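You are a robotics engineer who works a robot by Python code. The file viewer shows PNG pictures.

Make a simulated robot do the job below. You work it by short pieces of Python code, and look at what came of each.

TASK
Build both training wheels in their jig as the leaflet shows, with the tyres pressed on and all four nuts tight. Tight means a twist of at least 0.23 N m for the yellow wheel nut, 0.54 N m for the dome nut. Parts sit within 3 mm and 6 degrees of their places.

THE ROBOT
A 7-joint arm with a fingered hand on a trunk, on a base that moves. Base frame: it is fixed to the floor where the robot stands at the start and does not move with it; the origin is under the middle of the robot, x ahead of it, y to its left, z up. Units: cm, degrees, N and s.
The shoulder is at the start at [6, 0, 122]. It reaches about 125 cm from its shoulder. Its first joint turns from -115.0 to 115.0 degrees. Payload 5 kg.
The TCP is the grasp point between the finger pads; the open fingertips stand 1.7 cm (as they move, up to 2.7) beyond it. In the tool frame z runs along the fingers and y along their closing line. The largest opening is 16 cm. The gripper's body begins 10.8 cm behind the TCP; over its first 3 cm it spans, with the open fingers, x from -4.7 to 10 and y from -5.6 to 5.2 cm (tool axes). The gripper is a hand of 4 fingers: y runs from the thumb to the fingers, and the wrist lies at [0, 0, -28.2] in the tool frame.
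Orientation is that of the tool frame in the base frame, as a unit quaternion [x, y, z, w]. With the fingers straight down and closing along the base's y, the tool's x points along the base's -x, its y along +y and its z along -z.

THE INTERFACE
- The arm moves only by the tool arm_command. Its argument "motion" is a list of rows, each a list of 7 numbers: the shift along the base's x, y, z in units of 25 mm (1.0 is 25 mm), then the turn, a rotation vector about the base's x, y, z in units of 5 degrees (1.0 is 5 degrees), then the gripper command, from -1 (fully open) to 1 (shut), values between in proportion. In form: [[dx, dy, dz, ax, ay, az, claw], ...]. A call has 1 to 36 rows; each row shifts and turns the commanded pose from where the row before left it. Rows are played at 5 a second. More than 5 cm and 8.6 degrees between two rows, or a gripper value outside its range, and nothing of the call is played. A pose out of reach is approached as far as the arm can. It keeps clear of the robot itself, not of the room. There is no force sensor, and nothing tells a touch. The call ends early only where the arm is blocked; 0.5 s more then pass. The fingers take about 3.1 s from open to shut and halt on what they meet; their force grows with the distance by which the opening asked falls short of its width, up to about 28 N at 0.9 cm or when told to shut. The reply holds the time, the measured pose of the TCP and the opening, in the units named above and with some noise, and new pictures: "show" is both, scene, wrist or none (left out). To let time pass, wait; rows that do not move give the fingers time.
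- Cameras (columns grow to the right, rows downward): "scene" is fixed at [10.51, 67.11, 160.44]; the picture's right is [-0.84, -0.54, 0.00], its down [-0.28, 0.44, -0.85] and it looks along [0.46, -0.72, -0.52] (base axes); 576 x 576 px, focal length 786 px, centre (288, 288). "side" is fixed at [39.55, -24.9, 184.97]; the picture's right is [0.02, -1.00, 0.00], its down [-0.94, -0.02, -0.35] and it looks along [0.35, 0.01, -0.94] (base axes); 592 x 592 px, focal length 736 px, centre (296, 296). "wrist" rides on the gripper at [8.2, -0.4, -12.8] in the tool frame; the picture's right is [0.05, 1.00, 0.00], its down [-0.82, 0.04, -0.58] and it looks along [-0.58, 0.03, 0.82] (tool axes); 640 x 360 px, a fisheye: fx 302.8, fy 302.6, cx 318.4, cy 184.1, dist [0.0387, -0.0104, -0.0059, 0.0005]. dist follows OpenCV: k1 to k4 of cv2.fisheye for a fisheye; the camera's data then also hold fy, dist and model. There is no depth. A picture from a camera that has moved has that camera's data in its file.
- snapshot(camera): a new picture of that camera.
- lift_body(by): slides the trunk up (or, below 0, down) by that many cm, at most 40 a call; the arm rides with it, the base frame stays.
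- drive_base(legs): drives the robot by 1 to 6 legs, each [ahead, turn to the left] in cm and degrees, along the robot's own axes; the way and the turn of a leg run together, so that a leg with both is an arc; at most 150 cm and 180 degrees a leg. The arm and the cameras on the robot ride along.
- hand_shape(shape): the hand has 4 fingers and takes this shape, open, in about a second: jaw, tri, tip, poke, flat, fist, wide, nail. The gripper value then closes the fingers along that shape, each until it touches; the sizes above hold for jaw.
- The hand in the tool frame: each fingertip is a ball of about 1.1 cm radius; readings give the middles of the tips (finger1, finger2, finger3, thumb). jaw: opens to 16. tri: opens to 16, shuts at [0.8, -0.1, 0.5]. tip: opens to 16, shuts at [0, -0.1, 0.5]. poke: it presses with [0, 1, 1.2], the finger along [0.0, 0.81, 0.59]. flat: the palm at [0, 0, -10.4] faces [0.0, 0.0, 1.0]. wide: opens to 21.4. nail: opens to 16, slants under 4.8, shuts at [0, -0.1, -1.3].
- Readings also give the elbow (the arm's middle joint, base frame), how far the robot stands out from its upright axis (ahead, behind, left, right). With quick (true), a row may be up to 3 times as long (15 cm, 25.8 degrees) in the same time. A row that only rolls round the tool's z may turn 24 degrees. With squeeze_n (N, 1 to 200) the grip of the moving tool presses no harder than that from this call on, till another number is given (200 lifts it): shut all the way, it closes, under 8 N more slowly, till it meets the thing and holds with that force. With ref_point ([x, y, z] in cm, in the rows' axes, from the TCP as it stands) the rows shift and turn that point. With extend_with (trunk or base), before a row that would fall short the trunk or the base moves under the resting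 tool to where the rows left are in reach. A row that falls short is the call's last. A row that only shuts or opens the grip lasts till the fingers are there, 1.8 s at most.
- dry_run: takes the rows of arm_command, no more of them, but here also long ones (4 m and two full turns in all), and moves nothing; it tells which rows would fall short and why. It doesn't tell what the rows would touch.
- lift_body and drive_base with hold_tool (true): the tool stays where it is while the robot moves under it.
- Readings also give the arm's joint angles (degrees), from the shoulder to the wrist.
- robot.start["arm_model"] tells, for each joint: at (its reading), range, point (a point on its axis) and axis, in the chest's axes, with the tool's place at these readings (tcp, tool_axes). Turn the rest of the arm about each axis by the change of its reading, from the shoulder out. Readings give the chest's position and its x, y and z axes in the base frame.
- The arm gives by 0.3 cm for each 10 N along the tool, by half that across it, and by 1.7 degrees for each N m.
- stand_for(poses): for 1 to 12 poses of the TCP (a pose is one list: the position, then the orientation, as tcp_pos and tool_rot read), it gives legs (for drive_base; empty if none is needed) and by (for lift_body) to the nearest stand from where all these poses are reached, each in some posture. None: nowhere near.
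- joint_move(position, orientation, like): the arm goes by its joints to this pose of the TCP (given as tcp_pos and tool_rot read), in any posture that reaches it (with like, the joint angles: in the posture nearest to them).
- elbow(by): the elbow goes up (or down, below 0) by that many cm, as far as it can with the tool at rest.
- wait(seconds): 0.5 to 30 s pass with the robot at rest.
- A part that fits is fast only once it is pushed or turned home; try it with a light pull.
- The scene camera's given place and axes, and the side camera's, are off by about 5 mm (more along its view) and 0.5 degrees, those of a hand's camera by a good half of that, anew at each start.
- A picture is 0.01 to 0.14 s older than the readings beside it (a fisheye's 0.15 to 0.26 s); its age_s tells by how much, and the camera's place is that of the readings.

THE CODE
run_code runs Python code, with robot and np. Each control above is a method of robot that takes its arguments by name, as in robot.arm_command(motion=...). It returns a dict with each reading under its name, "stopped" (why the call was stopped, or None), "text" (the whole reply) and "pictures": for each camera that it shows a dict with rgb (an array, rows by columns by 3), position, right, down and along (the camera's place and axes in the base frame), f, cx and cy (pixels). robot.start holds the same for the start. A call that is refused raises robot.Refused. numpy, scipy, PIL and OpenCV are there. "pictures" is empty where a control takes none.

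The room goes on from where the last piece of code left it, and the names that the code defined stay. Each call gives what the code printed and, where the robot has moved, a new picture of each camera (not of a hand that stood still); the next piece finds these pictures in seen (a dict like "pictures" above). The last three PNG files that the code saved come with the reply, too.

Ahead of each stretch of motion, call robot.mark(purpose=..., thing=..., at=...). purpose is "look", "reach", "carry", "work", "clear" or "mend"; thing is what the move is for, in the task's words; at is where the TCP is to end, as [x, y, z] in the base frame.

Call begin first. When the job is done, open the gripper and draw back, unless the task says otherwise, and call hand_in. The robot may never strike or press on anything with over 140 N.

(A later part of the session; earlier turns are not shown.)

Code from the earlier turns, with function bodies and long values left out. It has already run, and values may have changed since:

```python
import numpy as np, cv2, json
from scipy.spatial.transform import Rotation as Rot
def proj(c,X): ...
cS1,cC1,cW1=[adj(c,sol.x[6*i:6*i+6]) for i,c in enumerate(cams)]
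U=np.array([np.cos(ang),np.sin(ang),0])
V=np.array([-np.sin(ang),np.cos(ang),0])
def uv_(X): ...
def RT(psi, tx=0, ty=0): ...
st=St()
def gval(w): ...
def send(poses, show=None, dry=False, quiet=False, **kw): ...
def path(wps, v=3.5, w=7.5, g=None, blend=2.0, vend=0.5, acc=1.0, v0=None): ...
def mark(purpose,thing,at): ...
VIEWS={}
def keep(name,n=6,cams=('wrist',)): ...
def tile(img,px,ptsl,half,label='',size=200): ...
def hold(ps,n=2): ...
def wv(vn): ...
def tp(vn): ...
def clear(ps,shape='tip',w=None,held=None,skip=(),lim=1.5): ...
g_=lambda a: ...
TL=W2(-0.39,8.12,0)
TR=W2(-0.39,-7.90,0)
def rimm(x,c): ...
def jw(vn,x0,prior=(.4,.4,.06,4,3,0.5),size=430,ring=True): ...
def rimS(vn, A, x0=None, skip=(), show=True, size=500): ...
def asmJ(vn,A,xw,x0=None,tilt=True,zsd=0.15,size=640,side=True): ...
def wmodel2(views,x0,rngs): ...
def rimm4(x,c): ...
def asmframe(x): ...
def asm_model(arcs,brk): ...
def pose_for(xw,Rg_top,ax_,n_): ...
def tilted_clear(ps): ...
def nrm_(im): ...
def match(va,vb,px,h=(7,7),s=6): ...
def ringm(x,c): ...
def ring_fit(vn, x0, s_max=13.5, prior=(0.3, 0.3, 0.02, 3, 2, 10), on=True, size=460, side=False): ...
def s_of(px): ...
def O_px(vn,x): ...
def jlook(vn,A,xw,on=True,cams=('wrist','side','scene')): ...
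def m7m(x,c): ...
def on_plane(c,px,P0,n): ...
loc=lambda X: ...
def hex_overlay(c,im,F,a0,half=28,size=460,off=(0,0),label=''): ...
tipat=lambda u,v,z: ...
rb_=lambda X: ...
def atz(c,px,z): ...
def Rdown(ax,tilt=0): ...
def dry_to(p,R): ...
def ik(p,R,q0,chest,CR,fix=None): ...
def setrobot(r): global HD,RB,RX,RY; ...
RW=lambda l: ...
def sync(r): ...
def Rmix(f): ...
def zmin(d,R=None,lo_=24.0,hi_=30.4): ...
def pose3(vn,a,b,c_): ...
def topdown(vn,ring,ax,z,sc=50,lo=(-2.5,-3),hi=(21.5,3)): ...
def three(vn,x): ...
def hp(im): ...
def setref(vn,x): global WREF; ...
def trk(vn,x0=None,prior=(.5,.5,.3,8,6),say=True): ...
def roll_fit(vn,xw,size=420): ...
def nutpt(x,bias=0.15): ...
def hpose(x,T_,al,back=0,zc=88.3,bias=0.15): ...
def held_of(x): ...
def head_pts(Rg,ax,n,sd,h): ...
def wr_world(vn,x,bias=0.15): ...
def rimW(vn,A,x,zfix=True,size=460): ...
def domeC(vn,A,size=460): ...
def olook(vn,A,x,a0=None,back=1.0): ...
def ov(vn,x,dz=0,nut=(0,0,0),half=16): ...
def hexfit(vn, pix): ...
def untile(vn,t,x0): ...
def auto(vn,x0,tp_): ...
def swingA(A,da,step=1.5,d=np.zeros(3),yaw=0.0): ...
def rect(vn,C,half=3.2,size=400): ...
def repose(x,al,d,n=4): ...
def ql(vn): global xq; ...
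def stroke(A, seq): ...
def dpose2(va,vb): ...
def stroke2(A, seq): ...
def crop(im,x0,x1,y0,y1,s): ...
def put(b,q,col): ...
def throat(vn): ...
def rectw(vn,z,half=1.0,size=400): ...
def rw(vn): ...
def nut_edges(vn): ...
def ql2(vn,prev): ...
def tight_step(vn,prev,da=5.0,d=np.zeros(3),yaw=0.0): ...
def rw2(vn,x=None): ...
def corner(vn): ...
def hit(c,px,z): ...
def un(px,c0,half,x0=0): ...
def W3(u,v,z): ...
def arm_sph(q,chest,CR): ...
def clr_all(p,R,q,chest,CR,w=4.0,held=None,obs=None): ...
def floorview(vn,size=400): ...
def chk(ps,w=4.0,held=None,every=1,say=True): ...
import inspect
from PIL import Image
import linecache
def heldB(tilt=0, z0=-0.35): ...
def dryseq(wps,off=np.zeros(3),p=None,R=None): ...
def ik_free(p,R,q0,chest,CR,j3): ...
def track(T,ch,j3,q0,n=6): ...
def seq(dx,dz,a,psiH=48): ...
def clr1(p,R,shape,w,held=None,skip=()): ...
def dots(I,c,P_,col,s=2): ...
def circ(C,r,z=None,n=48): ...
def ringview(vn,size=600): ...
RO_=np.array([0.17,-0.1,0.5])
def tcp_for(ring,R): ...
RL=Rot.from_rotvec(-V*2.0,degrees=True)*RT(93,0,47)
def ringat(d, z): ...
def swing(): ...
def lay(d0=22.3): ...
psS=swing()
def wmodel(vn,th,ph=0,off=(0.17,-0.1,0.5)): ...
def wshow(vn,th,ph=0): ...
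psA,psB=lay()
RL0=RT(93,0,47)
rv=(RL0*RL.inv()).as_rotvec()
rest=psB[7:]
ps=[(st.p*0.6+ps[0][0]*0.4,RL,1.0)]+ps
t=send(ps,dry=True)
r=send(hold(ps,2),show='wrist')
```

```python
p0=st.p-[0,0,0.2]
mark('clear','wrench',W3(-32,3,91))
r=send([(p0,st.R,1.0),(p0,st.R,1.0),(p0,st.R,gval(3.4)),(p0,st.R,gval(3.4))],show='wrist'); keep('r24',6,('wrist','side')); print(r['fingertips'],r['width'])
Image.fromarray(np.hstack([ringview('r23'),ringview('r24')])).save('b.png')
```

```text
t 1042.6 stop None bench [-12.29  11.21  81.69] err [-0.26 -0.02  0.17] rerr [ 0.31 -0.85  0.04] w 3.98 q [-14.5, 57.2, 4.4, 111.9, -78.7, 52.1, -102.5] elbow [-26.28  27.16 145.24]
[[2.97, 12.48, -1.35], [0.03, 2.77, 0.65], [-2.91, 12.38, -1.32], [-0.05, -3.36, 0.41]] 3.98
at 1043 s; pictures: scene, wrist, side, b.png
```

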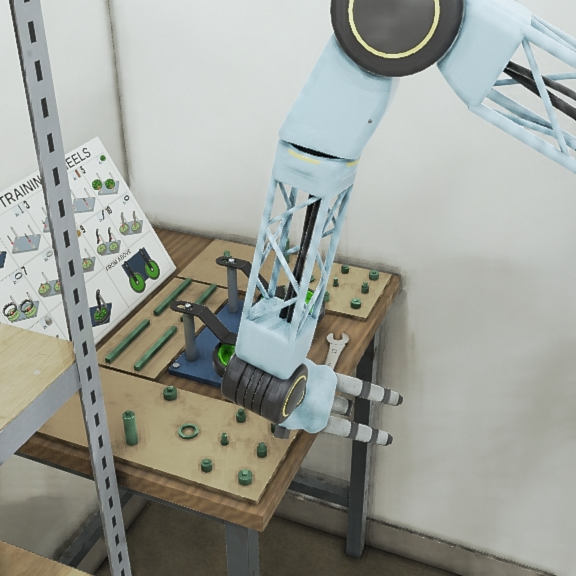

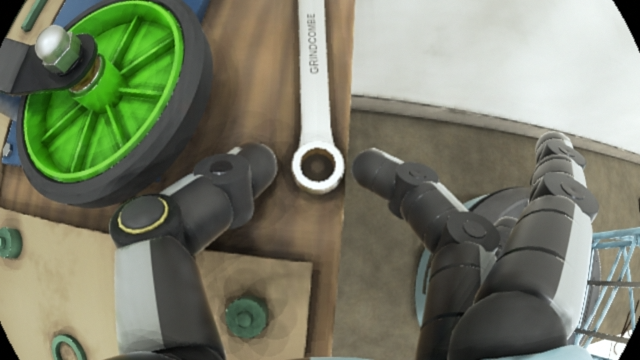

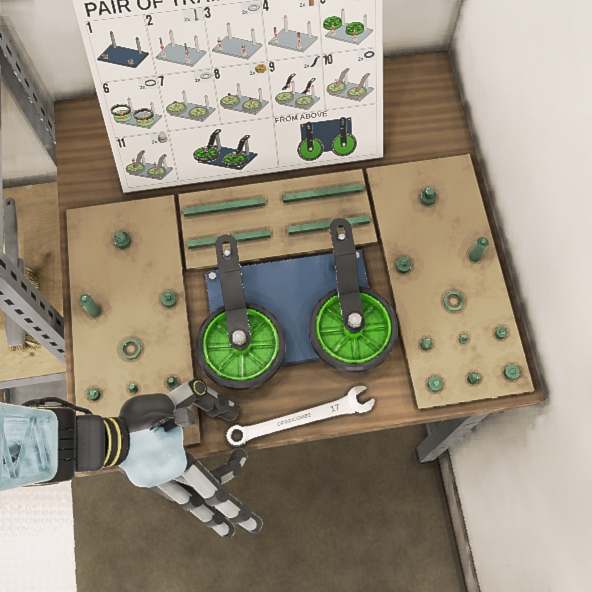

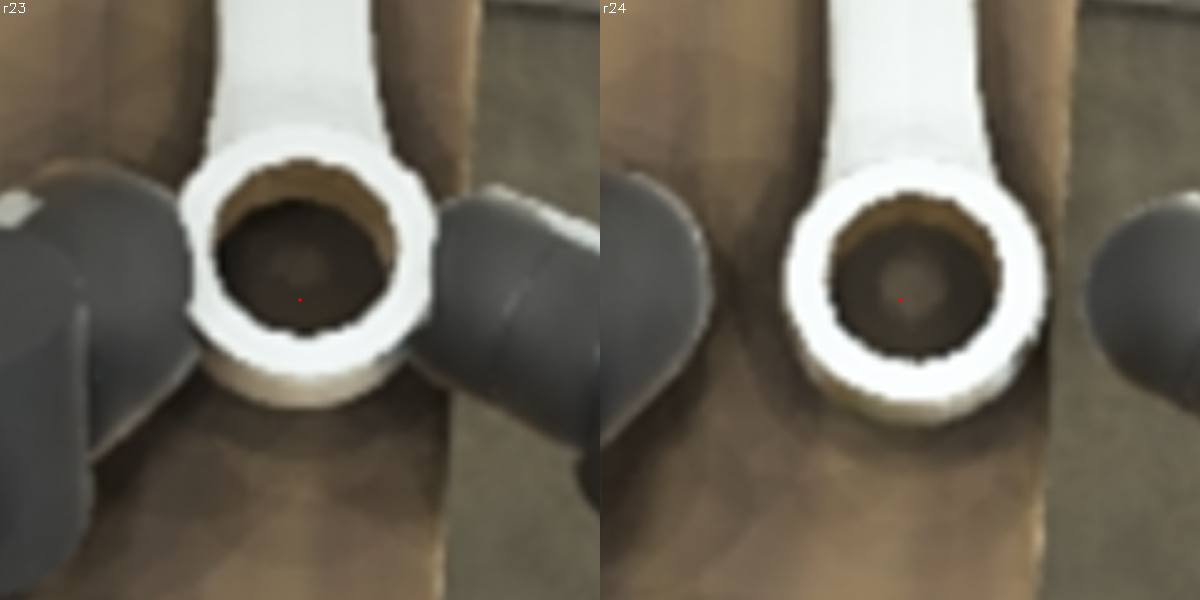

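```python
ps=path([(st.p+[0,0,2.6]-U*0.2,st.R),(st.p+[0,0,6.5]-U*8,RT(88,0,38)),(W3(-33,3,90),RT(55,0,10))],v=3.0,w=7,acc=0.7,blend=1.5)
ps=[(p,R,(gval(3.4) if uv_(p)[0]>-17 else -1.0)) for p,R,g in ps]
print(len(ps),clear(ps,'tip',None,None,(),lim=3)[:4]); t=send(ps,dry=True); assert t.startswith('every'),t
r=send(hold(ps,6),show='wrist',squeeze_n=200); keep('r25',16,('wrist','side','scene')); print(r['width'])
S=np.clip(VIEWS['r25']['side']['rgb'],0,255).astype(np.uint8); C=np.clip(VIEWS['r25']['scene']['rgb'],0,255).astype(np.uint8)
Image.fromarray(S[190:460,170:430]).resize((1040,1080),Image.BICUBIC).save('a.png')
Image.fromarray(C[235:425,150:370]).resize((1100,950),Image.BICUBIC).save('b.png')
```

```text
14 [((0.09, 'thumb', 4), 'asmL'), ((0.61, 'thumb', 0), 'table'), ((2.57, 'thumb', 0), 'dpegL'), ((2.67, 'thumb', 0), 'trayL')]
t 1046.7 stop None bench [-33.17   3.01  89.98] err [-0.17 -0.02 -0.02] rerr [-0.21 -0.5  -0.02] w 15.89 q [24.5, 32.4, 13.4, 137.0, -53.8, 21.3, -116.1] elbow [-44.78   7.37 161.63]
15.89
at 1047 s; pictures: scene, wrist, side, a.png, b.png
```

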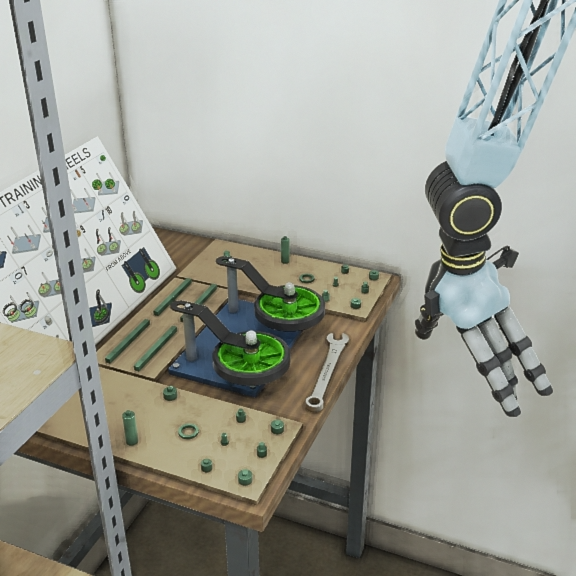

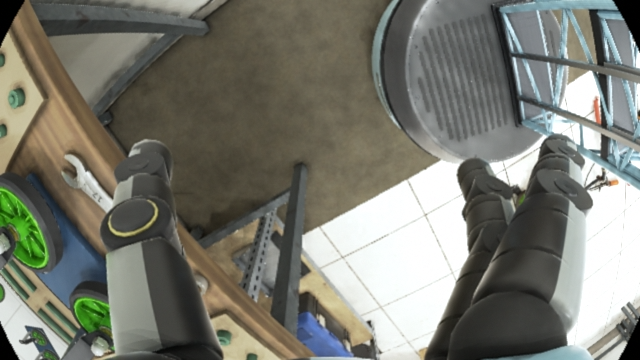

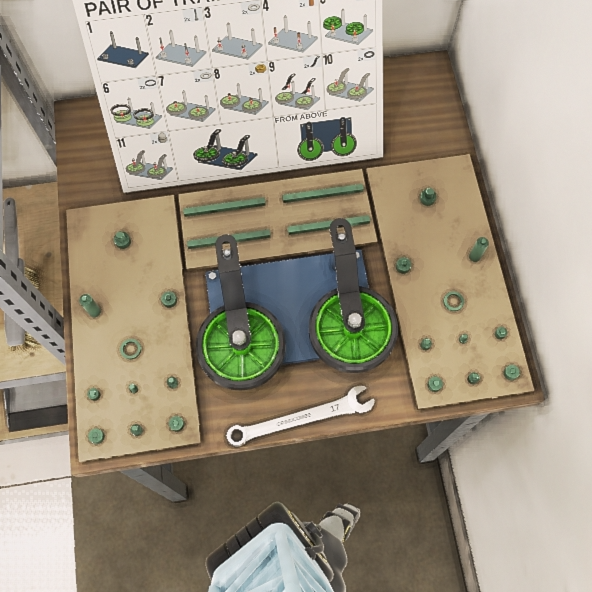

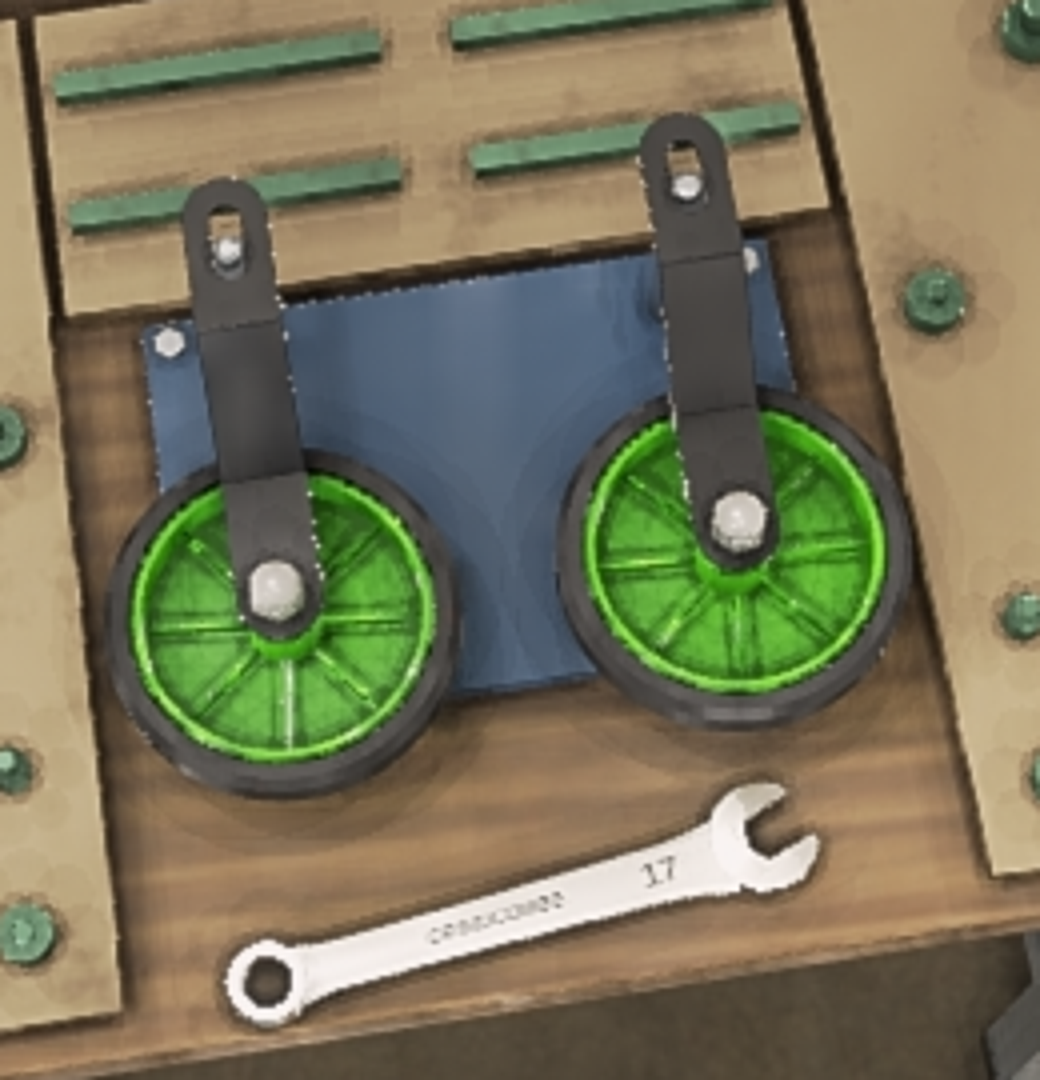

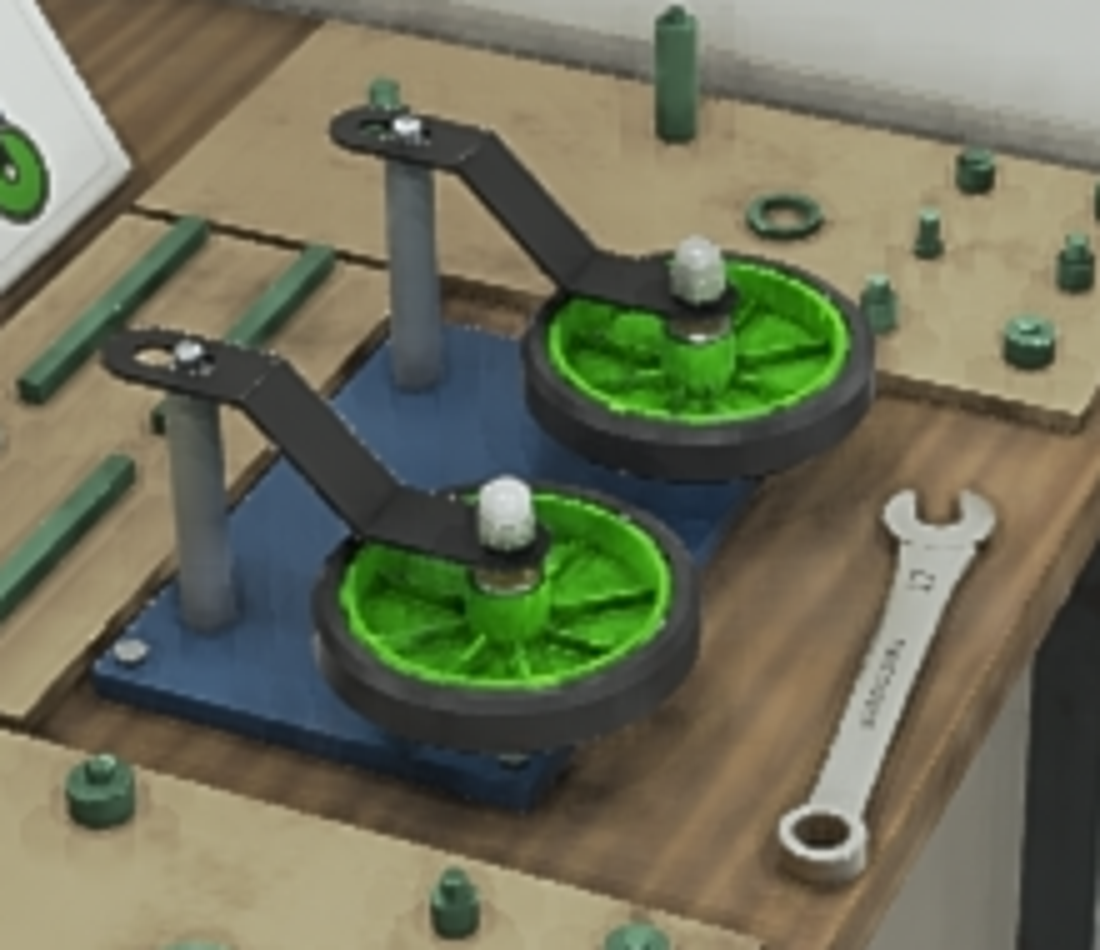

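```python
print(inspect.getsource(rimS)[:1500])
have=[k for k,v in VIEWS.items() if 'side' in v]; print(have[-40:])
for vn in ['r1b','r13','r25']:
    if 'side' in VIEWS[vn]:
        for nm,A in (('L',TL),('R',TR)):
            try:
                x,t=rimS(vn,A); print(vn,nm,np.round(x,2))
            except Exception as e: print(vn,nm,e)
S=VIEWS['r25']['side']['rgb']
rg=hit(cS1,(170+266/4-0.4,190+980/4-0.4),81.29); hd=hit(cS1,(170+765/4-0.4,190+840/4-0.4),80.88); ax=(rg-hd)*[1,1,0]; ax/=np.linalg.norm(ax)
print('wrench ring',np.round(uv_(rg),2),'COM',np.round(uv_(rg-9.77*ax),2),'azimuth %.1f'%np.degrees(np.arctan2(ax@V,ax@U)))
S0=np.clip(robot.start['pictures']['side']['rgb'],0,255).astype(np.uint8); S1=np.clip(S,0,255).astype(np.uint8)
Image.fromarray(np.hstack([S0,S1])).save('a.png')
```

```text
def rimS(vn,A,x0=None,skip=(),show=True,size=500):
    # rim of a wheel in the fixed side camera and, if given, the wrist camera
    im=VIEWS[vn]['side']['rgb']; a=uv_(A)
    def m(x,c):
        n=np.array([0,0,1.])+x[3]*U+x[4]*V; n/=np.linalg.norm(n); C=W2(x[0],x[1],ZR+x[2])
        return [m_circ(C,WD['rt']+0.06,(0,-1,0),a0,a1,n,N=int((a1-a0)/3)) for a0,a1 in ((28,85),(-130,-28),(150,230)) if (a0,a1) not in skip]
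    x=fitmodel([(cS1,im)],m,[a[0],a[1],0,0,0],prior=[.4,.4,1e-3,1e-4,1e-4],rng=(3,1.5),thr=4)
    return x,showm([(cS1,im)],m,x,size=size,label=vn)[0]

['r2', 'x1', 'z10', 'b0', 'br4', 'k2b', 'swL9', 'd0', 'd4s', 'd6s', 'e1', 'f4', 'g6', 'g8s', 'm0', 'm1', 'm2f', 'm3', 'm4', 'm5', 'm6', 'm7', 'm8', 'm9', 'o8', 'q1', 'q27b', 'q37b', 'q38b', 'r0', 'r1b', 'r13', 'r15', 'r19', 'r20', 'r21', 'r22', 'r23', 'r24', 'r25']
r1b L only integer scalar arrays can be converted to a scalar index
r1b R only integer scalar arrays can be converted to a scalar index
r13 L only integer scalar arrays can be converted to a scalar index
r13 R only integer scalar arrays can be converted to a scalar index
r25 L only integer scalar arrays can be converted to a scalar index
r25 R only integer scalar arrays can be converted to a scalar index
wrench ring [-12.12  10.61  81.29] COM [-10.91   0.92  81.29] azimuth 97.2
at 1047 s; pictures: a.png
```

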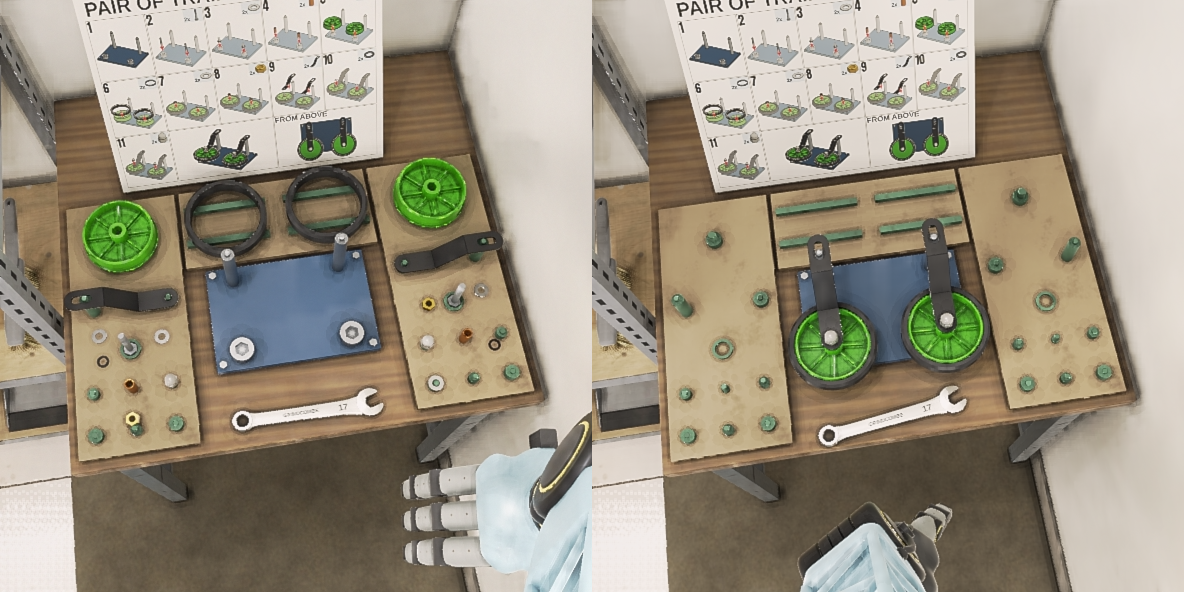

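```python
import re
src=None
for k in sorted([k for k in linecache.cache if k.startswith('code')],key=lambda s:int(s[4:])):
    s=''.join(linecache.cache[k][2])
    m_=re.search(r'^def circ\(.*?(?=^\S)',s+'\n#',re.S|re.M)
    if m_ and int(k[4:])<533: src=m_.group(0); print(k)
print(src); exec(src)
print(np.round(uv_(TL),2),np.round(uv_(TR),2))
Ts=[]
for vn in ['e1','f4','r1b','r13','r25']:
    for nm,A in (('L',TL),('R',TR)):
        try:
            x,t=rimS(vn,A); print(vn,nm,np.round(x[:2],2))
            if vn=='r25': Ts.append(t)
        except Exception as e: print(vn,nm,e)
Image.fromarray(np.hstack(Ts).astype(np.uint8)).save('a.png')
for vn in ['e1','f4','r25']:
    print(vn,VIEWS[vn]['r']['t'])
Image.fromarray(np.hstack([cv2.resize(np.clip(VIEWS[vn]['side']['rgb'],0,255).astype(np.uint8)[210:400,190:405],None,fx=3,fy=3,interpolation=cv2.INTER_CUBIC) for vn in ('f4','r25')])).save('b.png')
```

```text
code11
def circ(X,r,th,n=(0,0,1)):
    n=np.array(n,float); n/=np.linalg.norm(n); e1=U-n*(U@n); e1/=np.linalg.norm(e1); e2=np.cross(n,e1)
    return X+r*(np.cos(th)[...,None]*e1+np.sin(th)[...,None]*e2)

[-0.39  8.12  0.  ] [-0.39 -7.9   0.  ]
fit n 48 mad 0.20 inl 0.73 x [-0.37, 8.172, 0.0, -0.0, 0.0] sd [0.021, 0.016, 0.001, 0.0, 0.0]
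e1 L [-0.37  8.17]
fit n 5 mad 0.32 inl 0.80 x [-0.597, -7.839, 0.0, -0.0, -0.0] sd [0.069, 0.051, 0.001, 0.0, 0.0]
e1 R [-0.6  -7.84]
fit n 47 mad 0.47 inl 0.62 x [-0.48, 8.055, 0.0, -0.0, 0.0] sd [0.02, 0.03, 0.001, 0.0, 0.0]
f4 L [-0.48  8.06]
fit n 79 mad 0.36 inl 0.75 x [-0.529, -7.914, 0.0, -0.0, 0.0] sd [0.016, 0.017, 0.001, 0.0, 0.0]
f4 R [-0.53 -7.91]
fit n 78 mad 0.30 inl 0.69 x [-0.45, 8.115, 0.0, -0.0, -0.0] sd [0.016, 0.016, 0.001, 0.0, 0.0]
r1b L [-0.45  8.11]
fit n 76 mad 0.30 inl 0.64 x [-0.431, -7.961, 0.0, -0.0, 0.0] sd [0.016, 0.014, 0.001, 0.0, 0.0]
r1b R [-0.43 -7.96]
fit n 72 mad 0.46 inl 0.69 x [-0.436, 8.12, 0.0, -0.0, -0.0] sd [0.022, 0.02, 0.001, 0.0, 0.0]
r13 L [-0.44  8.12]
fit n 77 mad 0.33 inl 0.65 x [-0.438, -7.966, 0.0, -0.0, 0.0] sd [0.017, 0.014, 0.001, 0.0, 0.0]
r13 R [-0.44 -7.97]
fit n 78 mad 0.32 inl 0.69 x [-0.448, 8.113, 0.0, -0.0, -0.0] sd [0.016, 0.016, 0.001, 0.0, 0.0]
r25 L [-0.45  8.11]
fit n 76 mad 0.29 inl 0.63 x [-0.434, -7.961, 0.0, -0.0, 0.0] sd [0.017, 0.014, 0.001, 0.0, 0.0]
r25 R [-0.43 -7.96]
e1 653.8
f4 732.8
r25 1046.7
at 1047 s; pictures: a.png, b.png
```

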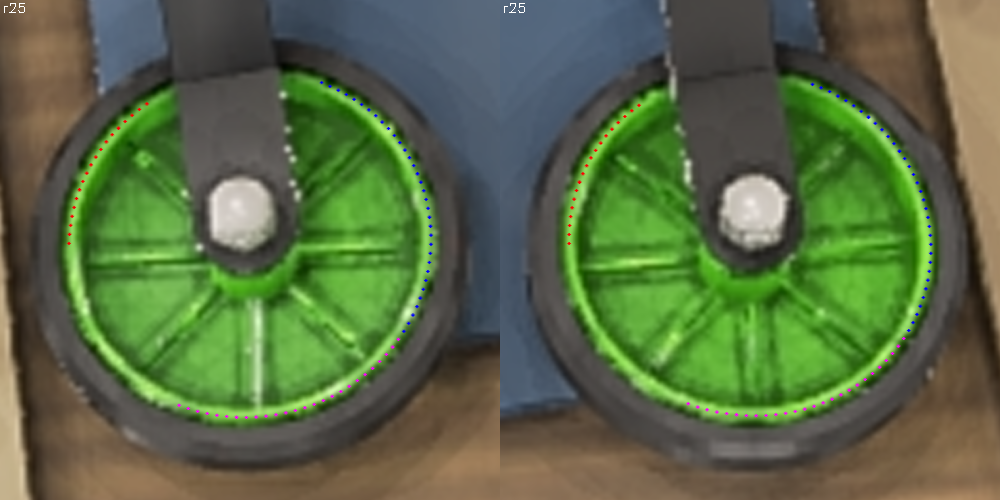

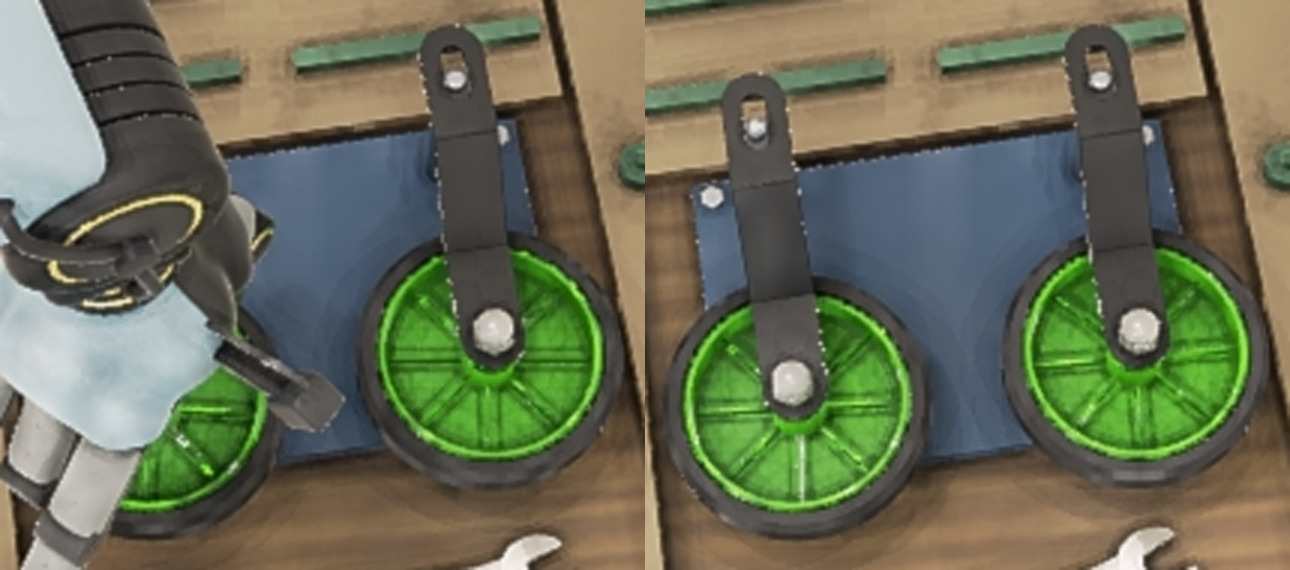

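Request:
hand_in()

```text
Handed in.
```

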